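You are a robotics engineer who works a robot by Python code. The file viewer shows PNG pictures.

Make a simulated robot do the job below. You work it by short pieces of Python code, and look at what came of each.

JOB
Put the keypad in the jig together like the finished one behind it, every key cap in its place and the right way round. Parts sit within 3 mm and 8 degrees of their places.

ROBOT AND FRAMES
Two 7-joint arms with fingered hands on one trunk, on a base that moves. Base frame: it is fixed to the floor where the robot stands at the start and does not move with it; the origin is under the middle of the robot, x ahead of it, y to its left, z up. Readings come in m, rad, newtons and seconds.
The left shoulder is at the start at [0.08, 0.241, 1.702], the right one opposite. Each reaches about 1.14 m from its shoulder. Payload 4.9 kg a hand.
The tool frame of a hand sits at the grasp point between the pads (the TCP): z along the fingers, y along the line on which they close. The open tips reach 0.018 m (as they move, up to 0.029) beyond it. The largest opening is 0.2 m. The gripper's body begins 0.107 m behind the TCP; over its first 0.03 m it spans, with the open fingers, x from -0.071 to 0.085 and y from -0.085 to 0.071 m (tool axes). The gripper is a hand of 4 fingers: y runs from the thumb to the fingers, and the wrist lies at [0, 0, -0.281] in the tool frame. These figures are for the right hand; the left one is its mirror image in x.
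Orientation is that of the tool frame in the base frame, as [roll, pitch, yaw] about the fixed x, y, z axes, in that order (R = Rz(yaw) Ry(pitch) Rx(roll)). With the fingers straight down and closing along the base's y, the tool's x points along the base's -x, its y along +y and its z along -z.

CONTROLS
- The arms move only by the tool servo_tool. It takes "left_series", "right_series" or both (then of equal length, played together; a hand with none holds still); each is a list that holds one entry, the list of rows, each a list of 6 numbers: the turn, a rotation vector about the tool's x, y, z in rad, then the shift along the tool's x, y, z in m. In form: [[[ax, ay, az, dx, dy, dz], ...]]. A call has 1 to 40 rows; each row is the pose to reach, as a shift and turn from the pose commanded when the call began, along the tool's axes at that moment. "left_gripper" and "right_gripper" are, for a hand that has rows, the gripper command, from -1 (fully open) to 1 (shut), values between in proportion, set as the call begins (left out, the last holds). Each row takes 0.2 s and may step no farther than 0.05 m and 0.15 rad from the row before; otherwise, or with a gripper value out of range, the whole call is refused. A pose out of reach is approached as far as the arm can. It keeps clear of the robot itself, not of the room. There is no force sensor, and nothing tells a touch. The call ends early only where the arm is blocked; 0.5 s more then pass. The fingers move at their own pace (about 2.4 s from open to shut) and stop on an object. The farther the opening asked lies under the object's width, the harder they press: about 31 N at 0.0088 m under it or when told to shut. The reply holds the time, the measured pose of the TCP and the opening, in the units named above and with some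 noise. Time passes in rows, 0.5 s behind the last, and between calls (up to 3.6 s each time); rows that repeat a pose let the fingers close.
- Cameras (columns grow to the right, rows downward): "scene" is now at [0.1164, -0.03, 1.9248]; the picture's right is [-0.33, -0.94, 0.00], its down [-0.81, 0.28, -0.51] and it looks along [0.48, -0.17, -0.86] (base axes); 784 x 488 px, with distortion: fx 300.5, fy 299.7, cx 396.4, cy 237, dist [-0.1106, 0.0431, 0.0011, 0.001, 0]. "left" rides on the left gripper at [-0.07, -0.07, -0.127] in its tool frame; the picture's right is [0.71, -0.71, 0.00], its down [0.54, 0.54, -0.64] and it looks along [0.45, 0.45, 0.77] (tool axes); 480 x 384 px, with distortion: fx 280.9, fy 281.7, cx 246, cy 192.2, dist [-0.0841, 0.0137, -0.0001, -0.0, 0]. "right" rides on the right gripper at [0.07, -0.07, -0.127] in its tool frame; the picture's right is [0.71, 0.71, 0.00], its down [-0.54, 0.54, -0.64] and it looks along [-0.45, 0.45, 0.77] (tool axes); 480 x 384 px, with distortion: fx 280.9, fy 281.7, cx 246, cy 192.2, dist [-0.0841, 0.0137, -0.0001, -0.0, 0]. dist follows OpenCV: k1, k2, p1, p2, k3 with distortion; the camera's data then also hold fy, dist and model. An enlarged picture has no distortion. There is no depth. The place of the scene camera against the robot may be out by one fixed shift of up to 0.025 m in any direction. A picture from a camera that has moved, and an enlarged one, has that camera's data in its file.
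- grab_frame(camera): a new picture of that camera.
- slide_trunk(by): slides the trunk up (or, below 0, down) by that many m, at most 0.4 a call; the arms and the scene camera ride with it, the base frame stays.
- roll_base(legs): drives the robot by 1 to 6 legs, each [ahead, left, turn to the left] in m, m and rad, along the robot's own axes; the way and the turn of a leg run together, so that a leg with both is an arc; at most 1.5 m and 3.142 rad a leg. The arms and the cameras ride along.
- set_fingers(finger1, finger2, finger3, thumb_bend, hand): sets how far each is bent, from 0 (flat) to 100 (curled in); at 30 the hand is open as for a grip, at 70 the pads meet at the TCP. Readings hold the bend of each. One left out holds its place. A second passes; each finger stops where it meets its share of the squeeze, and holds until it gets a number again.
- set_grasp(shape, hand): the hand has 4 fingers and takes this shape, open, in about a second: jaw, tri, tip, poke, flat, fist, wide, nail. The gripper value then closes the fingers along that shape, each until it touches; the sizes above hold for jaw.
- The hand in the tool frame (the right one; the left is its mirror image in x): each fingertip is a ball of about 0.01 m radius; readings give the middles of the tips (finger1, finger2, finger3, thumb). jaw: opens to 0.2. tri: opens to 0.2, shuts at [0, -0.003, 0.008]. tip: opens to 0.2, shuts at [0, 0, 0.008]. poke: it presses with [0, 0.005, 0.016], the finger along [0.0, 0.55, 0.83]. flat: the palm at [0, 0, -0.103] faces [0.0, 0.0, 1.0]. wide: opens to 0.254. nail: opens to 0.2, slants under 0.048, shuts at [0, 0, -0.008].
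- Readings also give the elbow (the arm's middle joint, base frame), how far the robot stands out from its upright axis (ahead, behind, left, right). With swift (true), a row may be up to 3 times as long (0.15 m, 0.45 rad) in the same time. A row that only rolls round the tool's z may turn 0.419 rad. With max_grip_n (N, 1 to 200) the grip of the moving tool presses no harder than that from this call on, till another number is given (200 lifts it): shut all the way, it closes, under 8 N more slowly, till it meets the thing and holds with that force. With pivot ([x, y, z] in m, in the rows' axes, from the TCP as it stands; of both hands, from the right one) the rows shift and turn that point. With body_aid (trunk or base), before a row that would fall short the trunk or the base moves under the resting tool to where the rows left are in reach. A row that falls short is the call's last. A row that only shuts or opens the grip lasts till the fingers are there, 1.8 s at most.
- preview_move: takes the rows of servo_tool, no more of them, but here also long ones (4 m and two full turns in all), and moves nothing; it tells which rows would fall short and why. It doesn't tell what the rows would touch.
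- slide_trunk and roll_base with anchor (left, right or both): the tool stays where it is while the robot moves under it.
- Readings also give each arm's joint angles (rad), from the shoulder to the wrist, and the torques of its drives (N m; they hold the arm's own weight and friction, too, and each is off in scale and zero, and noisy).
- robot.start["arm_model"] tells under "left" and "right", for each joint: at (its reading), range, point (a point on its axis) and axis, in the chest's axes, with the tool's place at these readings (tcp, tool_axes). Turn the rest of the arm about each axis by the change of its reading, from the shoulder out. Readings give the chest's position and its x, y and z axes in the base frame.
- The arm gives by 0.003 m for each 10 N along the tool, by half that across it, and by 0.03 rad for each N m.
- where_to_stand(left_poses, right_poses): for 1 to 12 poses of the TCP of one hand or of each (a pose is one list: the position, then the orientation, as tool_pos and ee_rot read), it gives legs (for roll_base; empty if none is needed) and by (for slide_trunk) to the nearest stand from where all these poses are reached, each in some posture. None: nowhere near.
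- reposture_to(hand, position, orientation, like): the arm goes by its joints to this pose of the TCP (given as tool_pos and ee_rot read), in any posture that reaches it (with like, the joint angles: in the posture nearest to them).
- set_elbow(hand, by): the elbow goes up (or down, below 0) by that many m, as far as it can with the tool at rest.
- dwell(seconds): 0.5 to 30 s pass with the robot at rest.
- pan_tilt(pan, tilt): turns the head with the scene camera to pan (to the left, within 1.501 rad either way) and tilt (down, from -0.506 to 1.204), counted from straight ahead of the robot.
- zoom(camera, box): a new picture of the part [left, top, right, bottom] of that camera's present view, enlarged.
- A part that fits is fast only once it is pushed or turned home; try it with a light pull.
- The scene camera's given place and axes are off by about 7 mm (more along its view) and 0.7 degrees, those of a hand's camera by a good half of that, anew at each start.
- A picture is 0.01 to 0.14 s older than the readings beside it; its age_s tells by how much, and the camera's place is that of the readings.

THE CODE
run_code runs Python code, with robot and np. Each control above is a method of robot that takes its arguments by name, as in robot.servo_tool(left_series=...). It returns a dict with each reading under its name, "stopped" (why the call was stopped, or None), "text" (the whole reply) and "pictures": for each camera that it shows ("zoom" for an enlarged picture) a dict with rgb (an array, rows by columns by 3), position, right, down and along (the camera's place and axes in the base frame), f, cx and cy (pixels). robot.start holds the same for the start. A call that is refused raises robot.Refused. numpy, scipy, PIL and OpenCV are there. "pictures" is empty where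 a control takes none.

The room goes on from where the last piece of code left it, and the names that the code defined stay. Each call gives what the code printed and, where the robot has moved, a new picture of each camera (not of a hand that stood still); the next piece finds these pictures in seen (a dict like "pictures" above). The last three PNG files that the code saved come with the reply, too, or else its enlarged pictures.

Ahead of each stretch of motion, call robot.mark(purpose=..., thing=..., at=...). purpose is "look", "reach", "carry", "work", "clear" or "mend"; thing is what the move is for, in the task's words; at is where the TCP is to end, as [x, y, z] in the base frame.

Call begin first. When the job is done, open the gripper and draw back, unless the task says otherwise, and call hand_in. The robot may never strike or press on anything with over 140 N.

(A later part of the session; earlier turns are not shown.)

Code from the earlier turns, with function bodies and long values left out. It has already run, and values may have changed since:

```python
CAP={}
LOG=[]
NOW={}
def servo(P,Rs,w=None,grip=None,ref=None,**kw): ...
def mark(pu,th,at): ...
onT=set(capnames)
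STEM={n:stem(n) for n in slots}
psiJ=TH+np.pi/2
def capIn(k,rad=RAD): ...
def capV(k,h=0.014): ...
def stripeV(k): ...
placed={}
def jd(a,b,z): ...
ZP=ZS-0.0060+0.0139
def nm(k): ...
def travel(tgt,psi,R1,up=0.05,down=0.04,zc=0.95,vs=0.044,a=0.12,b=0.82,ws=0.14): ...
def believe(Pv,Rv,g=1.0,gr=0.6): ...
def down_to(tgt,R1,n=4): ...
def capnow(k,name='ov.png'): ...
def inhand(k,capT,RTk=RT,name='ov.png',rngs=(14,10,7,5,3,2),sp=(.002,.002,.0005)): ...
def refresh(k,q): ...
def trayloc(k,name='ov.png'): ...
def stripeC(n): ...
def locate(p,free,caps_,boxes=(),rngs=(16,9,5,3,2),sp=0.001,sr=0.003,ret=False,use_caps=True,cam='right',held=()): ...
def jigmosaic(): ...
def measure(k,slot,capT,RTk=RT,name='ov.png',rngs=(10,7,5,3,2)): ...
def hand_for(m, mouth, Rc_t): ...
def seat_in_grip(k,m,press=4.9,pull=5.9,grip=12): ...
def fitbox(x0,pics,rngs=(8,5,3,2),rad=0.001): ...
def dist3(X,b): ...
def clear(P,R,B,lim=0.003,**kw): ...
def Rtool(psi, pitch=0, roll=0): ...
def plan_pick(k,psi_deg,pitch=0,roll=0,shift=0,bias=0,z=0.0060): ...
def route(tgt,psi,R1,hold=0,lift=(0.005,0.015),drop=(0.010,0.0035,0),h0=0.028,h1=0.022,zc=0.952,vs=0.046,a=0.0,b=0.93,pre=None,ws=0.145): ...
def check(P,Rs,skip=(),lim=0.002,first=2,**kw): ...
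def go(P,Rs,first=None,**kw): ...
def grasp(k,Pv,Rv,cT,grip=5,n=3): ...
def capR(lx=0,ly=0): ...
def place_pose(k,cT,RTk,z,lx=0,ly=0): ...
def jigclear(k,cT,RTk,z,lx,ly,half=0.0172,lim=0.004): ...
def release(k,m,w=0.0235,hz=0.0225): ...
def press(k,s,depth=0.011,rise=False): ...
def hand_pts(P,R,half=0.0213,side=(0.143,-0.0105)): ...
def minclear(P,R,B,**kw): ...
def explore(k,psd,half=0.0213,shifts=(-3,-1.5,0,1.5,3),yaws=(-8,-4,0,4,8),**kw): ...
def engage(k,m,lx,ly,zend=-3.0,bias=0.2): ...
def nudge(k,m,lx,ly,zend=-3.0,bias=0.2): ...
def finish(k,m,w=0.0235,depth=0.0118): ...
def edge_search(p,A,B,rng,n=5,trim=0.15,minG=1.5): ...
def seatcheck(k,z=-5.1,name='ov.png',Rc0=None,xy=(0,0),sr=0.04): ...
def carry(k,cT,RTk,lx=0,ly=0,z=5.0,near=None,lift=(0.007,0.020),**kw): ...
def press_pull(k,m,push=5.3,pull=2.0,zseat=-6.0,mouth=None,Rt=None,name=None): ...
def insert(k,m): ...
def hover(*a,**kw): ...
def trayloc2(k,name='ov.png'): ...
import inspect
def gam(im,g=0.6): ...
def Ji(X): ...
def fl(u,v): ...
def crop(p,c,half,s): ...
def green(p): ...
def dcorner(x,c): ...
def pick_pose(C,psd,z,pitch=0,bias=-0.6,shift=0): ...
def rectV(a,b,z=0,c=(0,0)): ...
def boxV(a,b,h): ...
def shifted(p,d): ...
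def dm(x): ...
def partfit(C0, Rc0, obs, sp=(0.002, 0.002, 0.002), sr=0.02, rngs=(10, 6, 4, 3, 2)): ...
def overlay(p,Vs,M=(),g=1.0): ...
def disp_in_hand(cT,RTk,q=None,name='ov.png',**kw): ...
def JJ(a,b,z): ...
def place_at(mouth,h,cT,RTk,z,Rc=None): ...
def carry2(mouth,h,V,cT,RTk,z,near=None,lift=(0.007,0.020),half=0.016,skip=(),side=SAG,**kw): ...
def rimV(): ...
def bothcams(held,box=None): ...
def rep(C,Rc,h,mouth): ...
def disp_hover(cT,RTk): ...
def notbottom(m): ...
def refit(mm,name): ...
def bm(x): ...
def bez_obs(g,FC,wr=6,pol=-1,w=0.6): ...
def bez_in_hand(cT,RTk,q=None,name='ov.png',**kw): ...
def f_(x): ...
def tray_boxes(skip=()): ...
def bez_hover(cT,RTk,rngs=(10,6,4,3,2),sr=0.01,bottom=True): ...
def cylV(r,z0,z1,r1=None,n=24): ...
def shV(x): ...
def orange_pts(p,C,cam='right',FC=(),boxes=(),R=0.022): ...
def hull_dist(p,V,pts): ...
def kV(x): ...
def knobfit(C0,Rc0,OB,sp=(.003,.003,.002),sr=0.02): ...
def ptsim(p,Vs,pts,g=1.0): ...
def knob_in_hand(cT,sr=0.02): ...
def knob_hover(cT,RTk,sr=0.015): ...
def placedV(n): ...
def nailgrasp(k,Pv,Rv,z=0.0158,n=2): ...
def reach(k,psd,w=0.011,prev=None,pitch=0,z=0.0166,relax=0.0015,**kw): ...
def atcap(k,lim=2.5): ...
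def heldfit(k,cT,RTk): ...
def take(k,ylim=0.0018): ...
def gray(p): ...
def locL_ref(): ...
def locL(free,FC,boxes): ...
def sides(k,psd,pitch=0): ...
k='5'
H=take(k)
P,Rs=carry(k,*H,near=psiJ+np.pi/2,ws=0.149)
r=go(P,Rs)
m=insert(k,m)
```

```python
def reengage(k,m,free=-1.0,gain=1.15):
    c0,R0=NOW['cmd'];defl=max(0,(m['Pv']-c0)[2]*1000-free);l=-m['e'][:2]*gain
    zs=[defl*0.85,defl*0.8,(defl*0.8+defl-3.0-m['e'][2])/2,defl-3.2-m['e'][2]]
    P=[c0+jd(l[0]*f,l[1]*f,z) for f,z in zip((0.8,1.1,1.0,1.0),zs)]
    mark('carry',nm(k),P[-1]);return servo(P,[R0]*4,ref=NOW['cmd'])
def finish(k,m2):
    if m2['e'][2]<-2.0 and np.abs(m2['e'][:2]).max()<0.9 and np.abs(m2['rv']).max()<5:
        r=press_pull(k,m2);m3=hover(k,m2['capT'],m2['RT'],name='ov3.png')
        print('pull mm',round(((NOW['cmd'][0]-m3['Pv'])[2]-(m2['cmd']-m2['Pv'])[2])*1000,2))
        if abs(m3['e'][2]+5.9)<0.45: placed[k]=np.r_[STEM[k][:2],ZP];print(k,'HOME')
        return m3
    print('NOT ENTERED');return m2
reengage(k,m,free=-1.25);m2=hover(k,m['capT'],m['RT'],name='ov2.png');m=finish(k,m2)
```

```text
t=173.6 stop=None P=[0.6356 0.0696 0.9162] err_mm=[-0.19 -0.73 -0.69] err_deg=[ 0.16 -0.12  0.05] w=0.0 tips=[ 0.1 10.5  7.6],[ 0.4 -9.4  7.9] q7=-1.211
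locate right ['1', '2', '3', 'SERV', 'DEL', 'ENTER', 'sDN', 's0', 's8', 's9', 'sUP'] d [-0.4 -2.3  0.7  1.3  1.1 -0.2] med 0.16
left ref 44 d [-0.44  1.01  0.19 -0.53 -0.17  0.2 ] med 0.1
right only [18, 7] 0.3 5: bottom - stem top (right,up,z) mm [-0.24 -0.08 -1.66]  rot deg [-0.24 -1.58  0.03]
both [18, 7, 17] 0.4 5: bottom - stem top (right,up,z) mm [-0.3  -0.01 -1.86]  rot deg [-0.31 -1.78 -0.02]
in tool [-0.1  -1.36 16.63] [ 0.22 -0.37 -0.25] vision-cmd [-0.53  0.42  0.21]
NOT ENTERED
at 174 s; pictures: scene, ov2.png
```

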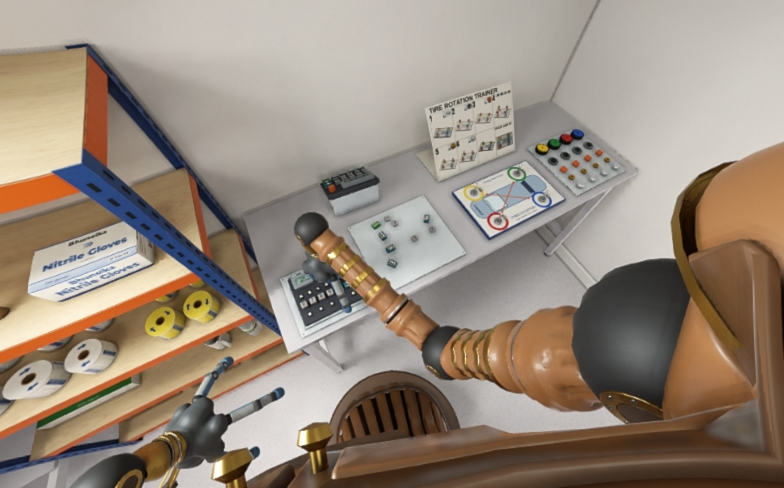

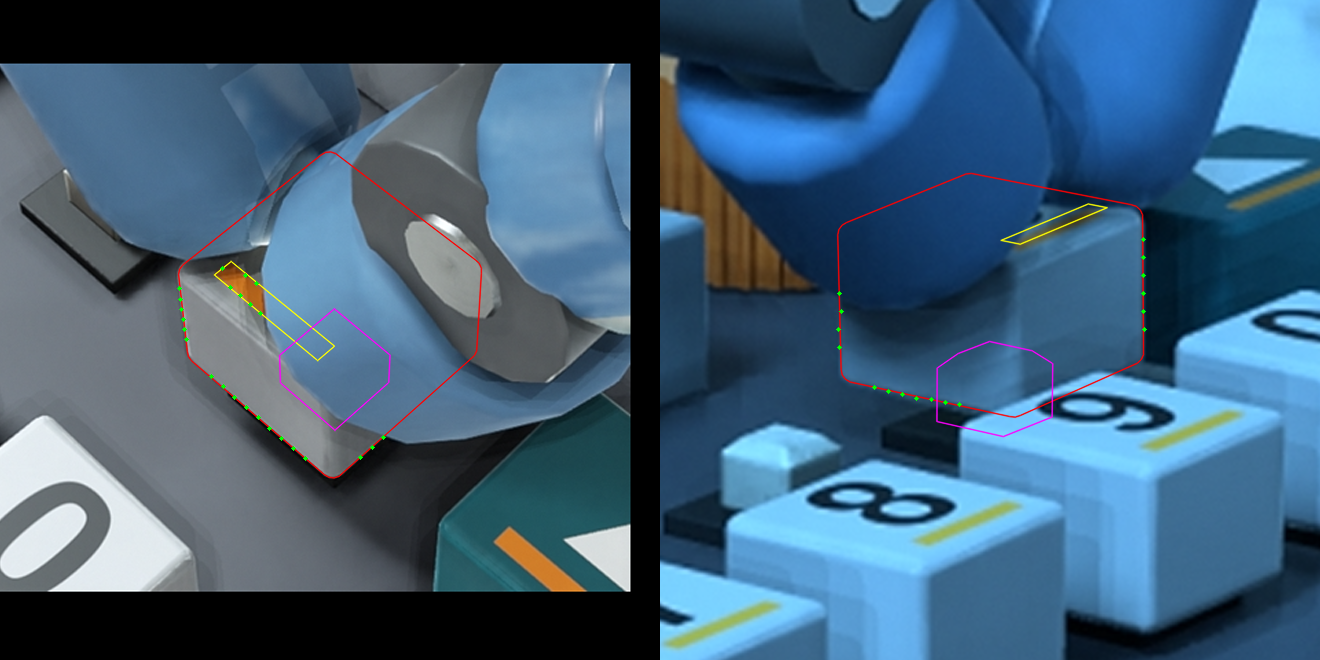

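```python
def finish(k,m2,free=-1.0,zin=-1.6):
    if m2['e'][2]<zin and np.abs(m2['e'][:2]).max()<0.7 and np.abs(m2['rv']).max()<5:
        defl=np.clip((m2['Pv']-NOW['cmd'][0])[2]*1000-free,0,3)
        r=press_pull(k,m2,push=5.6-defl*0.8,pull=2.0+defl*0.8,Rt=capR(*(m2['rv'][:2]*0.5)));m3=hover(k,m2['capT'],m2['RT'],name='ov3.png')
        print('pull mm',round((NOW['cmd'][0]-m3['Pv'])[2]*1000+free,2))
        if abs(m3['e'][2]+5.9)<0.45: placed[k]=np.r_[STEM[k][:2],ZP];print(k,'HOME')
        return m3
    print('NOT ENTERED');return m2
m=finish(k,m,free=-1.25)
```

```text
t=175.2 stop=None P=[0.6361 0.0703 0.9156] err_mm=[ 0.24  0.76 -0.27] err_deg=[ 0.19 -0.28  0.06] w=0.0 tips=[ 0.1 10.5  7.6],[ 0.4 -9.4  7.9] q7=-1.216
[[0.1174, 0.0005, 0.0067], [0.0001, 0.0105, 0.0076], [-0.1165, 0.0005, 0.0053], [0.0004, -0.0094, 0.0079]] [ 0.76 -0.72  0.7   0.63 -0.27 -0.36 -0.1 ]
locate right ['1', '2', '3', 'SERV', 'DEL', 'ENTER', 'sDN', 's0', 's8', 's9', 'sUP'] d [ 2.5 -4.7  2.2  1.2 -0.3  0.1] med 0.16
left ref 44 d [ 0.3  -0.71 -0.47  0.42  0.24 -0.22] med 0.26
right only [18, 7] 0.26 5: bottom - stem top (right,up,z) mm [-0.08  0.11 -3.77]  rot deg [-0.12 -1.1  -0.16]
both [18, 7, 16] 0.48 5: bottom - stem top (right,up,z) mm [-0.31  0.22 -3.93]  rot deg [ 0.   -0.4   0.05]
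in tool [-0.1  -1.31 16.69] [0.08 0.64 0.19] vision-cmd [-0.4   0.63 -0.73]
pull mm -0.52
at 175 s; pictures: scene, ov3.png
```

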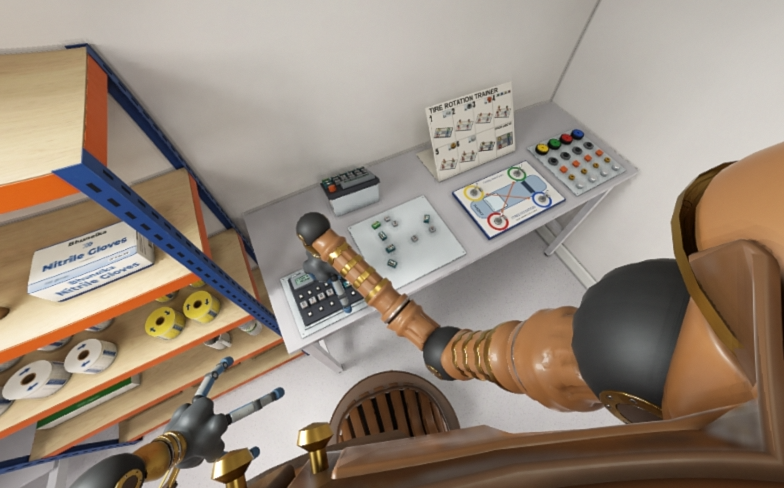

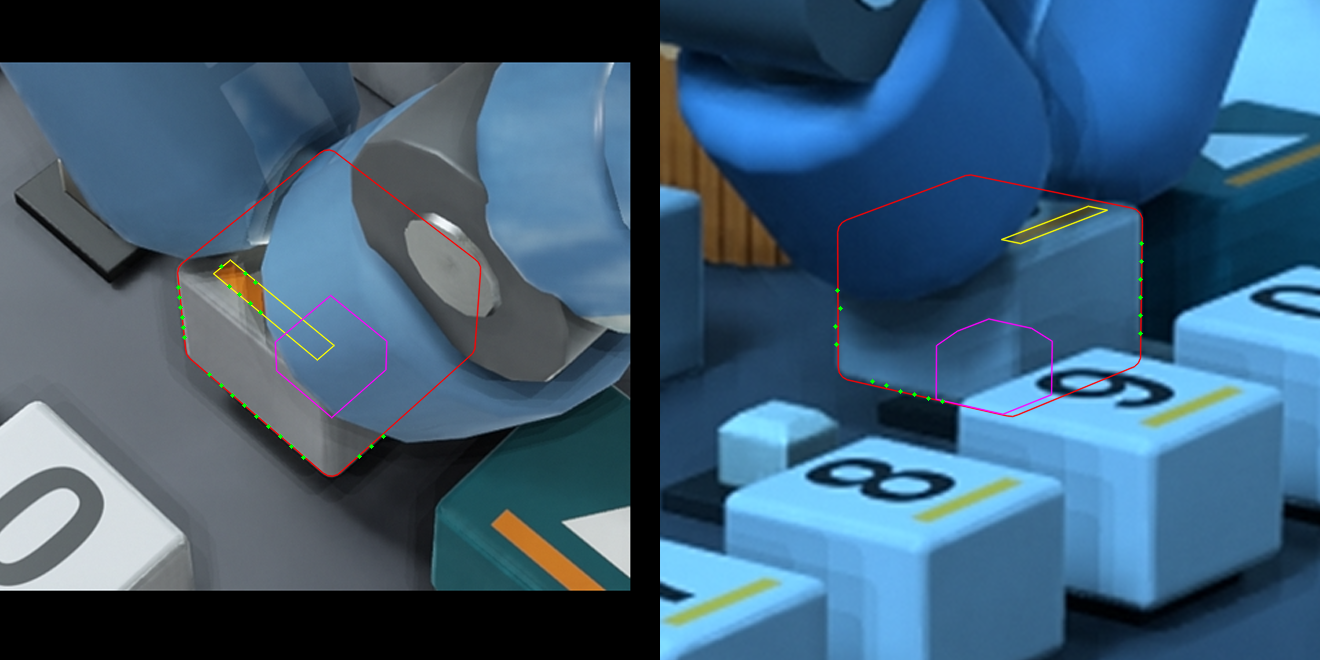

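```python
mfree=m;c0,R0=NOW['cmd'];P=[c0+[0,0,0.004],c0+[0,0,0.0085]]
mark('work',nm(k),P[-1]);r=servo(P,[R0]*2,ref=NOW['cmd']);m=hover(k,m['capT'],m['RT'])
```

```text
t=175.9 stop=None P=[0.6346 0.0699 0.9243] err_mm=[-1.21  0.32 -0.08] err_deg=[ 0.19 -0.36  0.02] w=0.0 tips=[ 0.1 10.5  7.6],[ 0.4 -9.4  7.9] q7=-1.215
locate right ['1', '2', '3', '4', 'SERV', 'DEL', 'ENTER', 'sDN', 's7', 's0', 's8', 's9', 'sUP'] d [ 1.3 -4.4  1.3  1.3  0.2  0.4] med 0.14
left ref 44 d [ 0.3  -0.58  0.21  0.1   0.2  -0.7 ] med 0.16
right only [18, 7] 0.34 5: bottom - stem top (right,up,z) mm [-0.61 -0.87  5.01]  rot deg [ 0.16 -0.7  -0.03]
both [18, 6, 28] 0.7 5: bottom - stem top (right,up,z) mm [-0.98 -0.69  4.67]  rot deg [0.4  1.05 0.46]
in tool [-0.16 -1.45 16.89] [0.25 1.43 0.41] vision-cmd [-1.58  0.88 -0.43]
at 176 s; pictures: scene, right, ov.png
```

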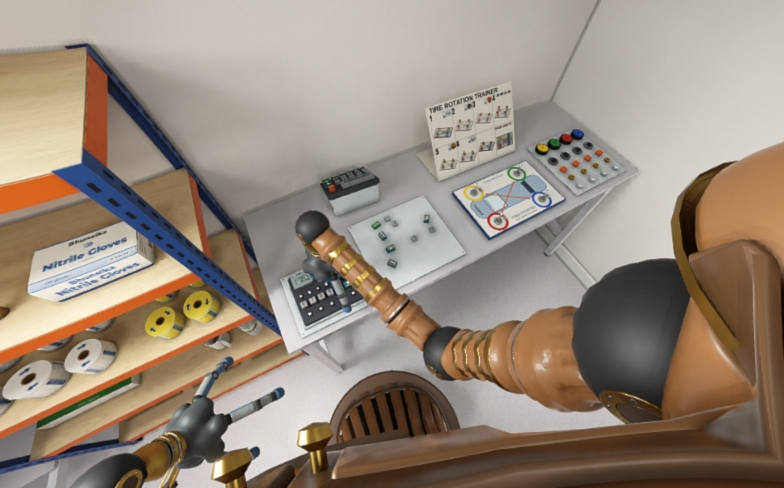

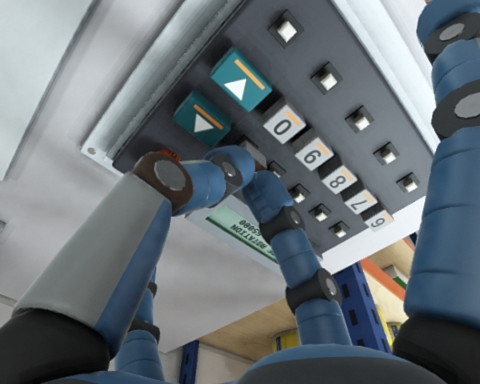

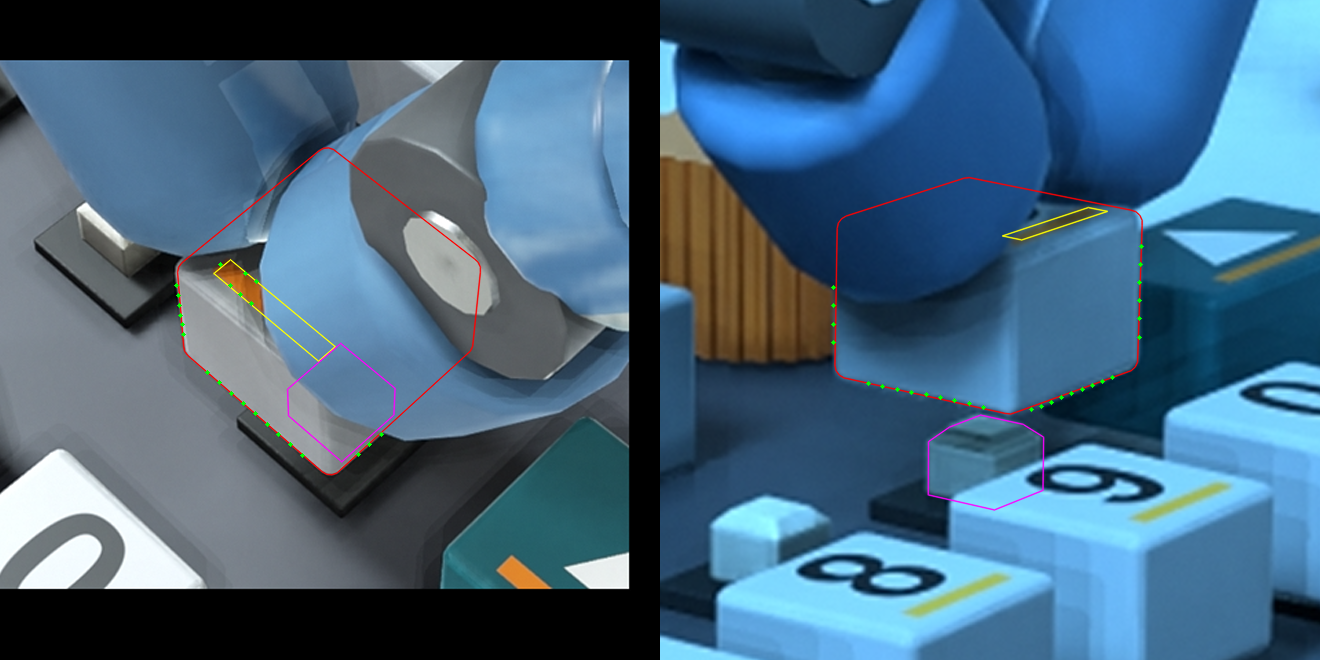

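```python
c0,R0=NOW['cmd'];P=[c0+jd(0.25,0.05,z) for z in(-2.5,-4.5,-6.5,-8.3)]
mark('work',nm(k),P[-1]);r=servo(P,[R0]*4,ref=NOW['cmd']);m2=hover(k,m['capT'],mfree['RT'],name='ov2.png')
if m2['e'][2]<-2:
    c0,R0=NOW['cmd'];z0=m2['e'][2];P=[c0+jd(0,0,z-z0) for z in(-5.5,-9,-12.0,-12.0)]
    r=servo(P,[R0]*4,ref=NOW['cmd']);print(r['right_fingertips'],r['right_joint torques']);m3=hover(k,m2['capT'],m2['RT'],name='ov3.png')
```

```text
t=177.0 stop=None P=[0.6364 0.0706 0.9157] err_mm=[ 0.46  1.31 -0.36] err_deg=[ 0.16 -0.13  0.03] w=0.0 tips=[ 0.1 10.5  7.6],[ 0.4 -9.4  7.9] q7=-1.216
locate right ['1', '2', '3', 'SERV', 'DEL', 'ENTER', 'sDN', 's0', 's8', 's9', 'sUP'] d [ 0.3 -5.6  0.6  1.2 -0.1 -1.7] med 0.16
left ref 44 d [ 0.48 -2.18  0.2   0.98  0.23 -0.85] med 0.25
right only [18, 7] 0.46 5: bottom - stem top (right,up,z) mm [ 0.12  0.14 -2.23]  rot deg [-0.09 -0.72 -0.07]
both [18, 7, 16] 0.3 5: bottom - stem top (right,up,z) mm [ 0.13  0.16 -2.29]  rot deg [-0.14 -1.01 -0.12]
in tool [-0.14 -1.26 16.77] [-0.14 -0.64 -0.17] vision-cmd [-0.51  0.51  0.79]
t=177.9 stop=None P=[0.6351 0.0694 0.9134] err_mm=[-0.88  0.08  6.98] err_deg=[ 0.28 -0.39  0.05] w=0.0 tips=[ 0.1 10.5  7.6],[ 0.4 -9.4  7.9] q7=-1.216
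[[0.1174, 0.0005, 0.0067], [0.0001, 0.0105, 0.0076], [-0.1165, 0.0005, 0.0053], [0.0004, -0.0094, 0.0079]] [0.43, 15.05, 0.79, 7.29, 0.11, 1.33, 0.05]
locate right ['1', '2', '3', 'SERV', 'DEL', 'ENTER', 'sDN', 's0', 's8', 's9', 'sUP'] d [ 2.4 -6.6  1.2  1.4  0.6  0.6] med 0.16
left ref 44 d [-0.2  -0.95  1.05 -0.59  0.07 -0.81] med 0.24
right only [17, 7] 0.3 5: bottom - stem top (right,up,z) mm [-0.07 -0.09 -5.98]  rot deg [-0.   -1.03 -0.15]
both [17, 7, 13] 0.34 5: bottom - stem top (right,up,z) mm [-0.03 -0.1  -6.02]  rot deg [-0.11 -1.33 -0.17]
in tool [-0.13 -1.31 16.72] [-0.18 -0.29 -0.01] vision-cmd [-0.87  0.75  6.71]
at 178 s; pictures: scene, right, ov2.png, ov3.png
```

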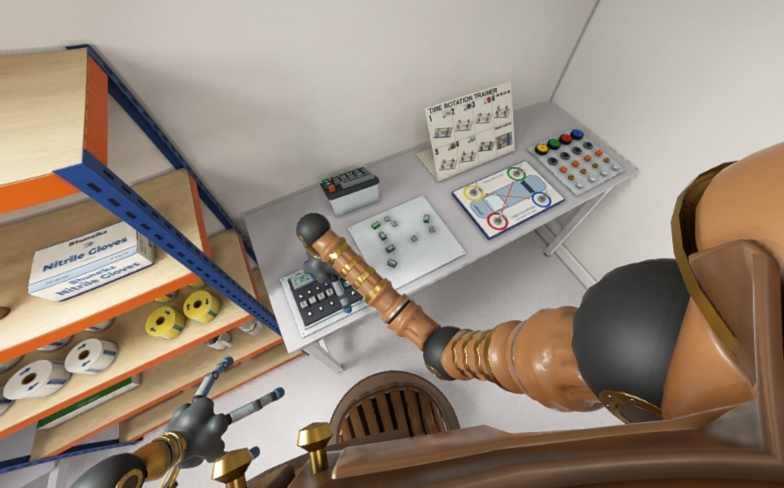

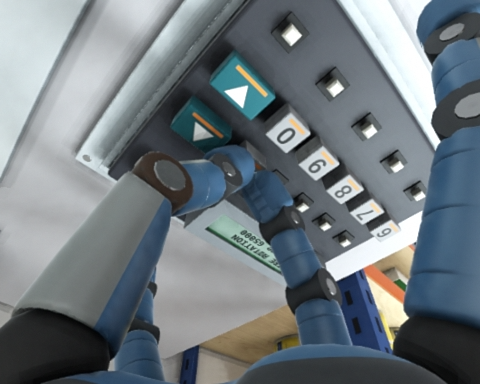

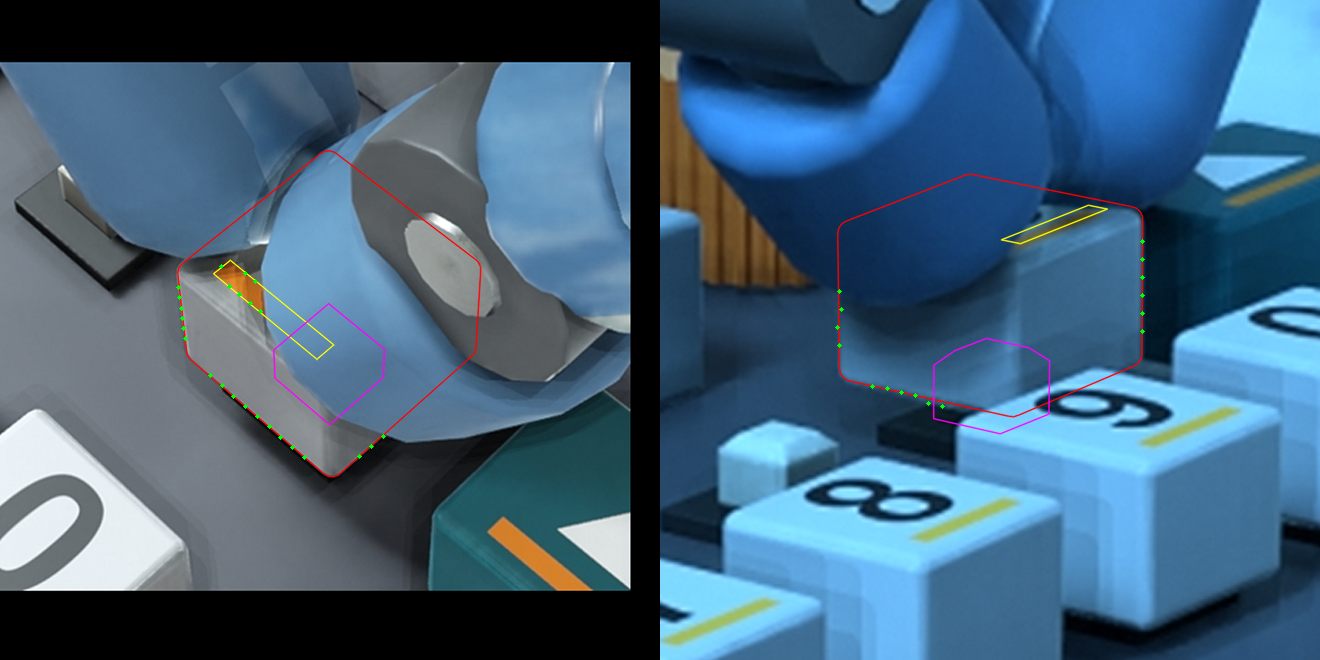

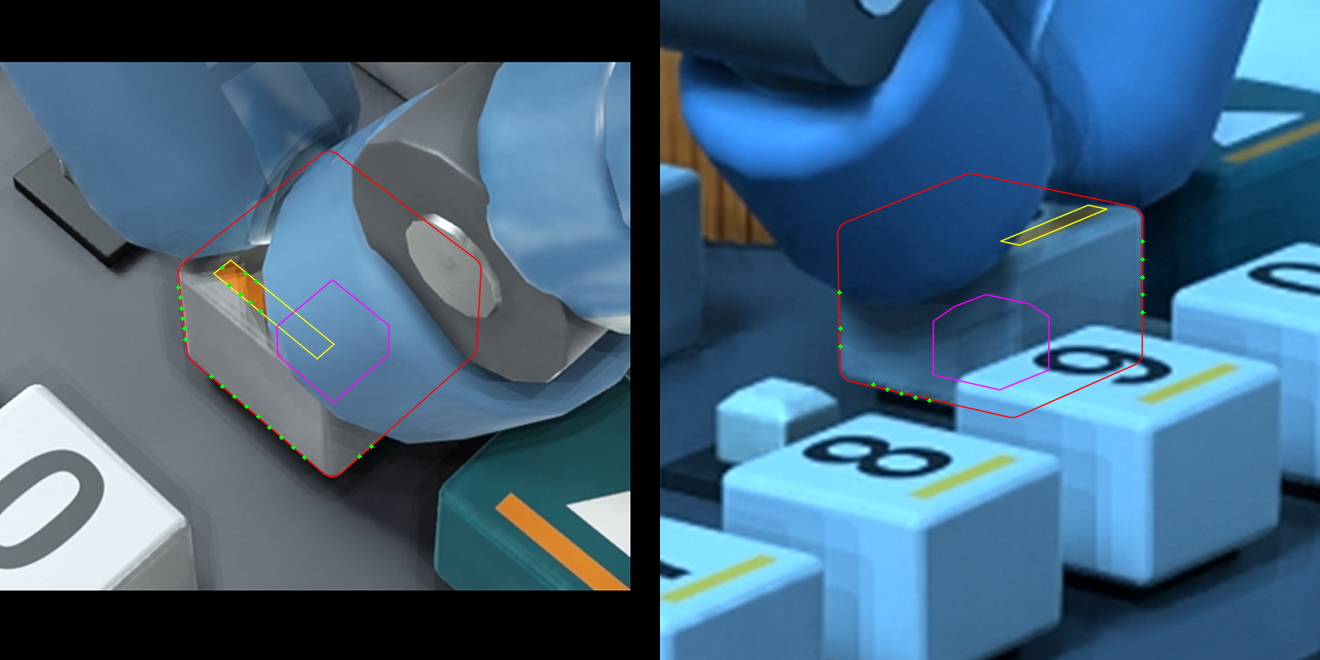

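```python
c0,R0=NOW['cmd'];P=[c0+jd(0,0,z) for z in(4.0,7.0,9.0)]
mark('work',nm(k),P[-1]);r=servo(P,[R0]*3,ref=NOW['cmd']);print(r['right_joint torques']);m=hover(k,m3['capT'],m3['RT'],name='ov3.png')
```

```text
t=178.9 stop=None P=[0.6354 0.069  0.9139] err_mm=[-0.54 -0.29 -1.52] err_deg=[ 0.24 -0.14  0.06] w=0.0 tips=[ 0.1 10.5  7.6],[ 0.4 -9.4  7.9] q7=-1.216
[0.86, 23.04, 0.91, 15.41, -0.16, 0.18, -0.04]
locate right ['1', '2', '3', 'SERV', 'DEL', 'ENTER', 'sDN', 's0', 's8', 's9', 'sUP'] d [ 1.6 -6.   1.6  1.7  0.3  0.9] med 0.18
left ref 44 d [ 0.36 -1.72 -0.54  0.85  0.19 -0.34] med 0.2
right only [17, 7] 0.34 5: bottom - stem top (right,up,z) mm [ 0.04 -0.16 -5.83]  rot deg [-0.13 -1.11 -0.18]
both [17, 7, 14] 0.33 5: bottom - stem top (right,up,z) mm [-0.04 -0.1  -5.93]  rot deg [-0.05 -0.93 -0.14]
in tool [-0.11 -1.31 16.77] [0.3  0.33 0.01] vision-cmd [-0.78  0.66 -2.14]
at 179 s; pictures: scene, ov3.png
```

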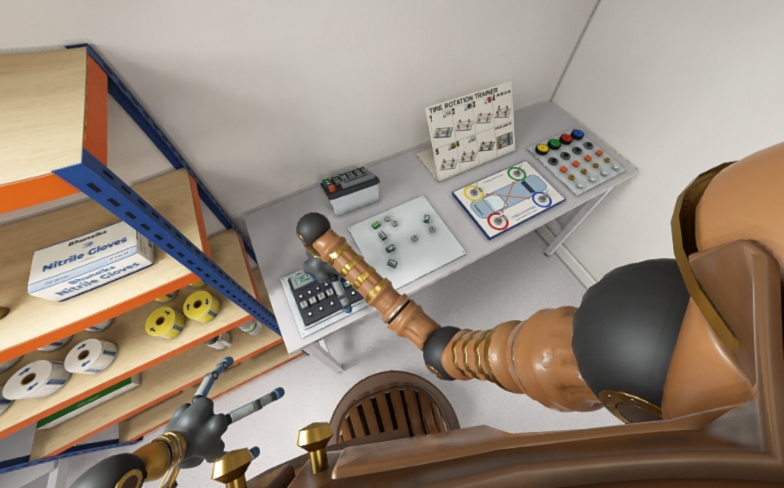

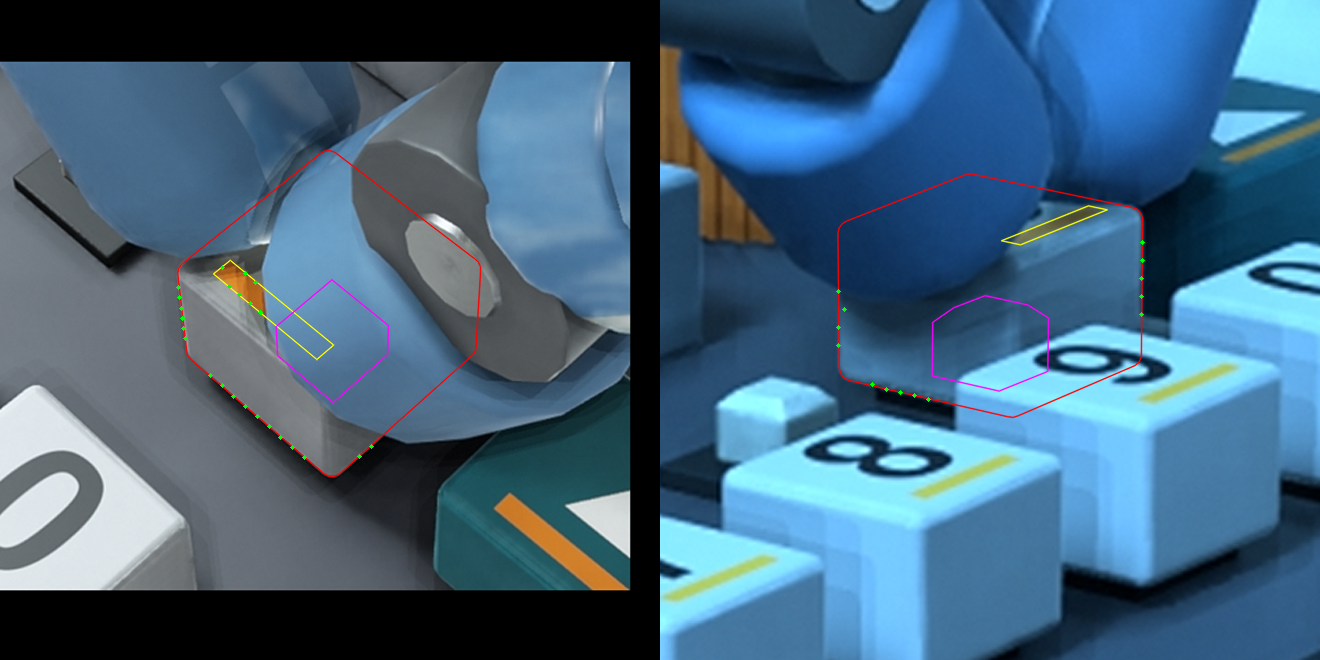

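```python
placed[k]=np.r_[STEM[k][:2],ZP]
prev=None
for l in LOG:
    if l[1][1]>-0.03 and l[1][2]<0.94:
        j=Ji(l[1]);print(f"{l[0]:6.1f} jig {j[0]:6.1f} {j[1]:6.1f} {j[2]:6.1f} dz {0 if prev is None else (l[1][2]-prev[2])*1000:6.1f} errz {(l[3]-l[1])[2]*1000:5.1f} tq2 {l[7][1]:6.2f} tq4 {l[7][3]:6.2f} tq6 {l[7][5]:5.2f} half {(l[8][1][1]-l[8][3][1])*500:.1f}")
    prev=l[1]
```

```text
24.2 jig  152.8   -0.8   25.9 dz   35.1 errz   0.4 tq2  16.46 tq4  13.18 tq6  0.01 half 16.6
  26.5 jig  151.5    0.8   17.5 dz   -8.4 errz   0.4 tq2  17.06 tq4  12.41 tq6 -0.13 half 16.6
  27.2 jig  151.2    0.9   12.4 dz   -5.1 errz   2.0 tq2  15.80 tq4  10.66 tq6  0.32 half 16.6
  28.0 jig  151.2    0.9    8.9 dz   -3.5 errz   4.2 tq2  13.84 tq4   9.63 tq6  0.10 half 16.6
  28.6 jig  151.2    0.9   14.6 dz    5.7 errz  -1.6 tq2  16.88 tq4  13.48 tq6 -0.05 half 16.9
  41.4 jig    0.9   -0.0   24.9 dz   35.2 errz   1.1 tq2  21.49 tq4  13.00 tq6  0.05 half 17.2
  43.8 jig    0.5   -0.1   12.9 dz  -12.0 errz   0.4 tq2  20.22 tq4  12.63 tq6 -0.14 half 16.5
  52.2 jig   28.3    0.2   23.4 dz   34.4 errz  -1.1 tq2  21.03 tq4  13.20 tq6  0.02 half 17.4
  53.2 jig   26.5   -0.5   16.6 dz   -6.8 errz   0.4 tq2  20.04 tq4  12.50 tq6 -0.20 half 17.1
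  53.8 jig   27.6   -0.1   16.4 dz   -0.2 errz   0.1 tq2  20.68 tq4  13.00 tq6 -0.09 half 17.8
  55.8 jig   28.4    0.3   30.8 dz   14.3 errz   1.6 tq2  20.44 tq4  13.04 tq6 -0.13 half 20.6
  58.3 jig   28.6   -0.0   19.1 dz  -11.6 errz   6.6 tq2  11.48 tq4   5.69 tq6 -0.07 half 5.8
  59.2 jig   28.6   -0.0   35.1 dz   16.0 errz  -0.4 tq2  20.66 tq4  12.63 tq6 -0.11 half 5.8
  68.6 jig  119.1   -0.3   25.1 dz   34.6 errz  -1.4 tq2  17.04 tq4  13.31 tq6  0.04 half 17.2
  69.6 jig  119.3    0.4   18.3 dz   -6.9 errz   0.5 tq2  17.18 tq4  13.45 tq6  0.15 half 16.9
  70.3 jig  119.3   -0.1   16.0 dz   -2.3 errz  -0.4 tq2  16.87 tq4  13.41 tq6  0.06 half 16.9
  72.4 jig  116.7    0.3   30.5 dz   14.6 errz   0.1 tq2  17.89 tq4  13.10 tq6 -0.13 half 20.6
  74.5 jig  117.9   -0.2   32.5 dz    2.0 errz  -0.8 tq2  18.39 tq4  12.73 tq6 -0.07 half 9.4
  76.0 jig  116.6    1.5   19.5 dz  -13.0 errz   5.0 tq2  13.81 tq4   7.53 tq6  1.15 half 9.2
  76.8 jig  116.6    0.7   25.9 dz    6.4 errz  -1.3 tq2  17.37 tq4  13.25 tq6 -0.46 half 9.2
  77.3 jig  116.6    0.7   27.2 dz    1.3 errz  -1.0 tq2  19.52 tq4  14.73 tq6 -0.66 half 9.2
  87.1 jig   61.0    0.9   35.3 dz   28.1 errz   1.0 tq2  19.80 tq4  12.90 tq6 -0.04 half 8.6
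  88.2 jig   60.2   -2.4   26.8 dz   -8.5 errz   0.6 tq2  16.76 tq4  12.79 tq6 -0.25 half 8.6
  89.6 jig   60.9   -2.5   25.7 dz   -1.1 errz   0.2 tq2  19.09 tq4  13.77 tq6  0.26 half 8.6
  98.5 jig   89.0    0.4   35.3 dz   35.4 errz   0.4 tq2  18.15 tq4  13.10 tq6  0.03 half 8.8
  99.6 jig   87.7   -1.6   27.4 dz   -7.9 errz  -0.4 tq2  18.72 tq4  13.40 tq6  0.16 half 8.8
 100.9 jig   87.5   -2.9   27.2 dz   -0.3 errz  -1.5 tq2  20.52 tq4  15.44 tq6  0.64 half 8.8
 110.6 jig   50.8   83.9   30.1 dz   30.7 errz  -0.8 tq2  24.93 tq4  13.40 tq6 -0.04 half 15.2
 111.7 jig   48.1   84.0   23.8 dz   -6.3 errz   2.5 tq2  24.19 tq4  12.37 tq6  0.27 half 15.2
 112.7 jig   48.4   83.0   21.7 dz   -2.0 errz   2.2 tq2  23.43 tq4  10.69 tq6  0.38 half 15.2
 113.7 jig   49.7   83.2   20.9 dz   -0.8 errz   0.1 tq2  23.53 tq4  12.65 tq6 -0.21 half 15.6
 115.0 jig   49.2   83.3   23.9 dz    3.0 errz  -1.2 tq2  24.91 tq4  13.39 tq6 -0.02 half 15.6
 124.6 jig   50.7   77.5   40.5 dz   39.6 errz  -1.6 tq2  24.28 tq4  13.03 tq6 -0.08 half 21.2
 125.9 jig   52.9   76.6   27.0 dz  -13.5 errz   2.4 tq2  21.18 tq4  11.60 tq6 -0.13 half 21.2
 127.1 jig   52.4   75.3   25.7 dz   -1.3 errz  -0.1 tq2  19.86 tq4  11.17 tq6 -0.84 half 21.8
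 128.1 jig   51.5   75.5   23.1 dz   -2.6 errz   2.9 tq2  21.19 tq4  11.62 tq6  0.05 half 22.2
 129.3 jig   51.7   75.5   27.4 dz    4.3 errz  -3.4 tq2  24.19 tq4  14.24 tq6 -0.66 half 21.2
 130.6 jig   51.7   75.5   41.4 dz   14.0 errz   0.3 tq2  24.57 tq4  12.61 tq6 -0.07 half 33.8
 138.1 jig  147.6   85.8   42.8 dz   33.1 errz  -1.4 tq2  23.53 tq4  12.81 tq6  0.14 half 11.3
 139.3 jig  147.4   84.7   36.5 dz   -6.3 errz  -1.1 tq2  22.00 tq4  13.04 tq6  0.17 half 11.3
 140.3 jig  147.8   84.6   27.2 dz   -9.3 errz   1.0 tq2  21.64 tq4  11.99 tq6  0.64 half 11.1
 141.8 jig  147.8   84.6   31.4 dz    4.2 errz  -1.3 tq2  23.44 tq4  15.12 tq6  0.09 half 11.6
 157.4 jig  153.2   34.4   35.3 dz   29.6 errz   0.5 tq2  19.12 tq4  13.30 tq6  0.00 half 9.5
 158.5 jig  153.4   35.3   26.3 dz   -9.0 errz   0.0 tq2  20.73 tq4  13.06 tq6  0.43 half 9.6
 160.0 jig  153.3   35.0   25.3 dz   -1.0 errz  -0.7 tq2  18.66 tq4  13.46 tq6 -0.21 half 9.5
 171.4 jig  117.1   34.2   35.3 dz   35.9 errz  -1.9 tq2  19.89 tq4  13.42 tq6 -0.02 half 10.0
 172.5 jig  116.5   35.5   28.6 dz   -6.6 errz   1.5 tq2  19.85 tq4  11.67 tq6  0.64 half 10.0
 173.6 jig  115.8   34.5   28.5 dz   -0.1 errz  -0.7 tq2  20.27 tq4  12.36 tq6  0.22 half 10.0
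 175.2 jig  116.6   34.4   27.5 dz   -1.0 errz  -0.3 tq2  19.55 tq4  12.99 tq6 -0.14 half 10.0
 175.9 jig  116.6   34.4   36.0 dz    8.5 errz  -0.1 tq2  20.43 tq4  12.89 tq6 -0.10 half 10.0
 177.0 jig  116.8   34.5   27.7 dz   -8.3 errz  -0.4 tq2  19.80 tq4  13.39 tq6  0.03 half 10.0
 177.9 jig  116.8   34.5   18.0 dz   -9.7 errz   7.0 tq2  15.05 tq4   7.29 tq6  1.33 half 10.0
 178.9 jig  116.8   34.5   27.0 dz    9.0 errz  -1.5 tq2  23.04 tq4  15.41 tq6  0.18 half 10.0
at 179 s; pictures: none, as the robot has not moved
```

```python
fast={'0','9','5','bezel','knob'}
def engage2(k,m,zend=-3.4,bias=(-0.2,-0.45)):
    Rt=capR();z0=m['e'][2];zs=[z0-(z0-1.2)*0.35,min(z0,1.2),-1.0,zend]
    PR=[hand_for(m,STEM[k]+jd(*bias,z),Rt) for z in zs];mark('carry',nm(k),PR[-1][0])
    return servo([a for a,b in PR],[b for a,b in PR],ref=NOW['cmd'])
def presspull(k,m2,free,push=7.2,pull=2.0):
    c0,R0=NOW['cmd'];defl=np.clip((m2['Pv']-c0)[2]*1000-free,-1,4);z0=m2['e'][2];seat=-6.0-z0+defl   # commanded shift that just reaches the seat
    zs=[min(seat-1.0,-1.5)*0.6,seat-push*0.5,seat-push,seat-push,seat-push,seat-push*0.4,seat+pull];P=[c0+[0,0,z/1000] for z in zs]
    mark('work',nm(k),P[-1]);r=servo(P,[R0]*len(P),ref=NOW['cmd']);return judge(k,m2,r)
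def judge(k,m2,r):
    for i in range(3):
        m3=hover(k,m2['capT'],m2['RT'],name='ov3.png');tq=r['right_joint torques'][3];print('elbow torque',tq)
        if m3['e'][2]>-5.4: print(k,'ROSE');return m3
        if tq>14.25: placed[k]=np.r_[STEM[k][:2],ZP];fast.add(k);print(k,'HOME, holds');return m3
        if i==2: break
        c0,R0=NOW['cmd'];t=c0+[0,0,np.clip((15.0-tq)*0.0006,0.0005,0.0011)];mark('work',nm(k),t);r=servo([t],[R0],ref=NOW['cmd'])
    print('UNCLEAR');return m3
def insert(k,m):
    free=(m['Pv']-NOW['cmd'][0])[2]*1000;engage2(k,m);m2=hover(k,m['capT'],m['RT'],name='ov2.png')
    if m2['e'][2]>-1.7 and np.abs(m2['e'][:2]).max()<1.6 and np.abs(m2['rv']).max()<5:
        reengage(k,m2,free=free);m2=hover(k,m2['capT'],m2['RT'],name='ov2.png')
    if m2['e'][2]<-1.7 and np.abs(m2['e'][:2]).max()<0.8 and np.abs(m2['rv']).max()<5: return presspull(k,m2,free)
    print('NOT ENTERED');return m2
k='4';psd=np.degrees(CAP[k][2]);print(psd,sides(k,psd))
P,Rs,w=reach(k,psd,w=0.012); mark('reach',nm(k),P[-1]); r=go(P,Rs,w=w)
H=take(k)
```

```text
92.8129429520042 []
17 rows; near: {}
every row is in reach
t=182.5 stop=None P=[ 0.732  -0.3156  0.8888] err_mm=[-1.62 -0.14 -0.04] err_deg=[ 0.11 -0.18 -0.24] w=0.0117 tips=[ 0.2 15.6  8.4],[  0.1 -16.3   7.5] q7=-1.899
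seen ['3', 'OIL'] off [] rms 0.1 vision-cmd [-0.45  0.07  0.45]
[31, 8] 0.5 cap vs map [ 0.13  0.54 -0.  ] [-0.1 -0.1 -0.1] in tool [ 0.6  -1.24 17.24]
adjust [ 0.02 -0.31 -1.14]
t=183.0 stop=None P=[ 0.7328 -0.3158  0.8873] err_mm=[-0.77 -0.05 -0.46] err_deg=[ 0.2  -0.2  -0.25] w=0.0117 tips=[ 0.2 15.6  8.4],[  0.1 -16.3   7.5] q7=-1.901
seen ['3', 'OIL'] off [] rms 0.05 vision-cmd [-0.24 -0.38 -0.02]
[31, 11] 0.61 cap vs map [-0.01 -0.01 -0.  ] [-0.1  0.  -0.2] in tool [ 0.81 -0.51 15.64]
t=184.1 stop=None P=[ 0.7345 -0.3165  0.8889] err_mm=[ 0.92 -0.7   0.91] err_deg=[-0.01 -0.2  -0.25] w=0.0002 tips=[-0.2  8.9  8.3],[ 0.1 -9.8  8. ] q7=-1.899
[[0.1405, -0.0001, -0.0095], [-0.0002, 0.0089, 0.0083], [-0.1384, 0.0008, -0.0078], [0.0001, -0.0098, 0.008]]
[18, 0] 0.2 held [ 1.39 -2.02 16.23] [-0.7 -0.2  0.3]
at 184 s; pictures: scene, right, ov2.png, ov.png, ov3.png
```

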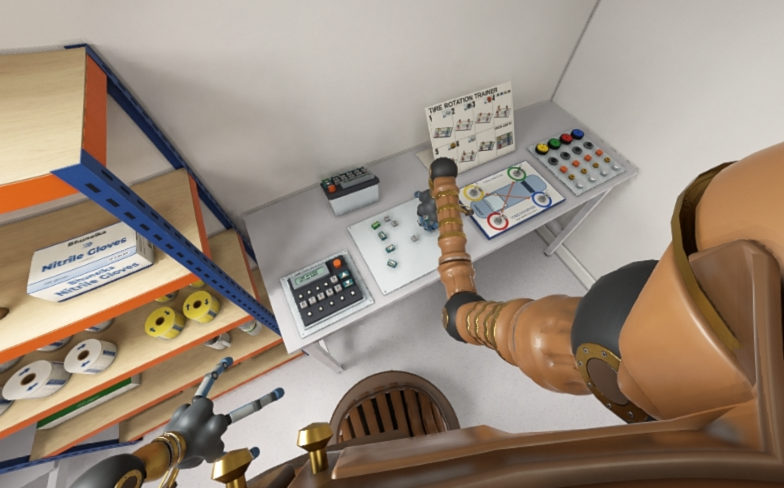

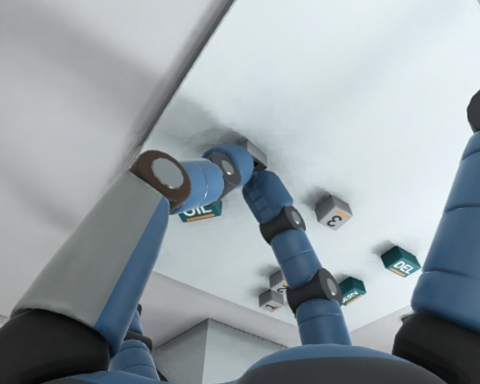

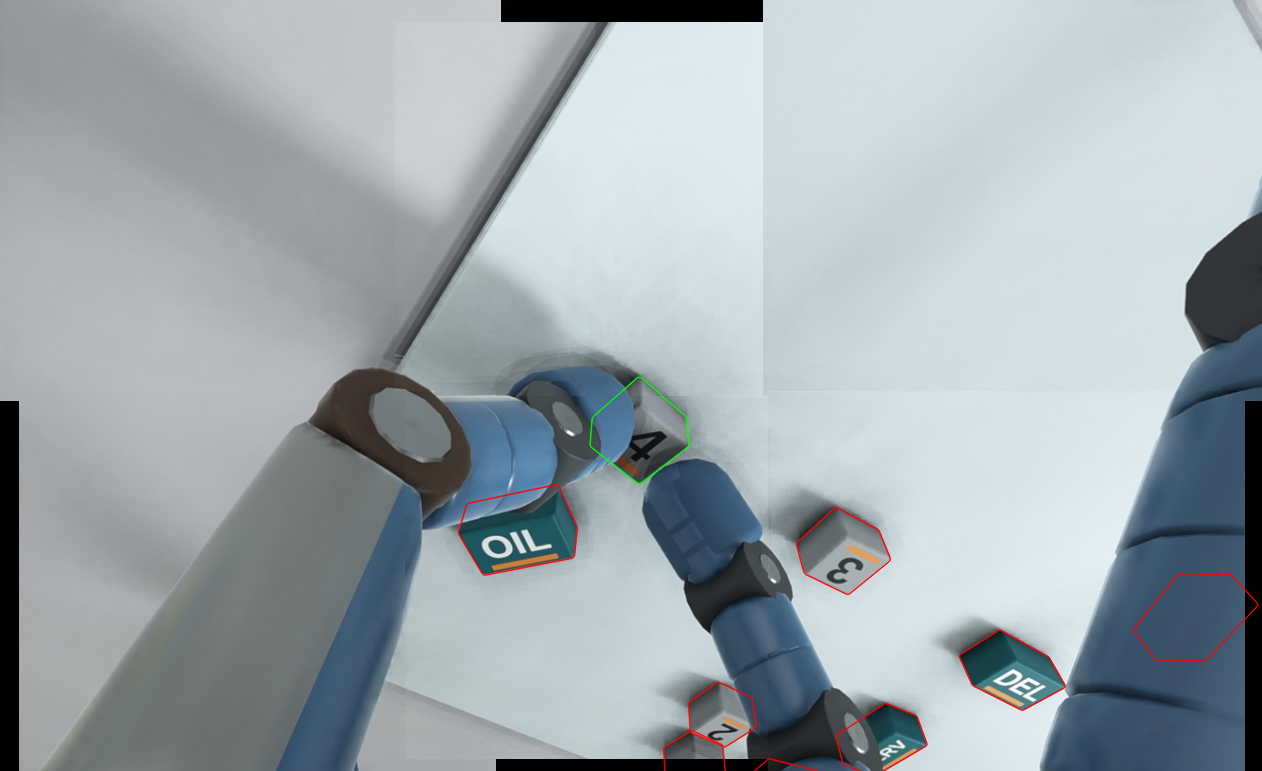

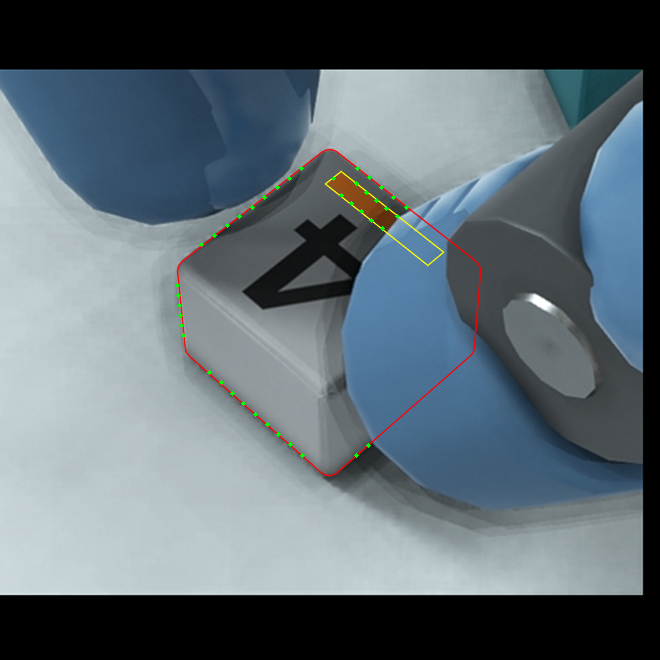

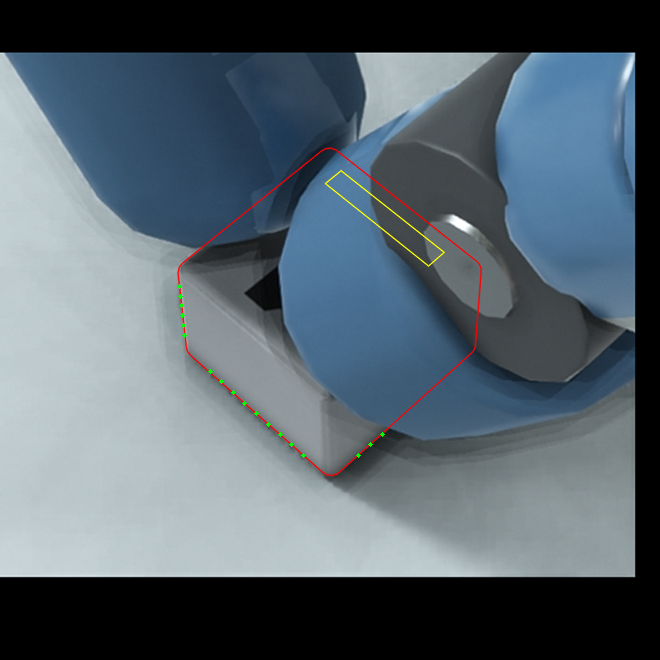

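```python
def bring(k,H,near=None,**kw):
    onT.discard(k);cT=H[0].copy();cT[1]=-0.0012
    P,Rs=carry(k,cT,H[1],near=near,ws=0.149,**kw);mark('carry',nm(k),P[-1]);r=go(P,Rs)
    if r['stopped']: print('STOPPED',r['stopped']);return None
    return hover(k,cT,H[1])
m=bring(k,H,near=psiJ-np.pi/2)
```

```text
26 rows; near: {}
every row is in reach
cap clearance (np.float64(0.023765662570944326), 'p5')
t=189.6 stop=None P=[0.6276 0.095  0.925 ] err_mm=[-1.82 -1.09  1.26] err_deg=[0.27 0.04 0.15] w=0.0004 tips=[-0.2  8.9  8.3],[ 0.1 -9.8  8. ] q7=1.913
locate right ['1', '2', '3', 'OIL', 'DEL', 'ENTER', 's6', 's7', 's0', 'sUP'] d [-1.4 -6.2  2.3  0.3 -0.4  0.8] med 0.2
left ref 44 d [ 0.03 -0.52  0.72  0.16  0.14  0.24] med 0.73
right only [19, 0] 0.13 4: bottom - stem top (right,up,z) mm [-0.35 -2.85  5.48]  rot deg [-0.61  0.71 -0.06]
both [19, 0, 29] 0.65 4: bottom - stem top (right,up,z) mm [-0.9  -2.49  6.06]  rot deg [ 0.84  3.45 -0.48]
in tool [ 1.45 -1.74 15.84] [ 1.02  3.1  -0.29] vision-cmd [-2.57 -1.03  0.57]
at 190 s; pictures: scene, right, ov.png
```

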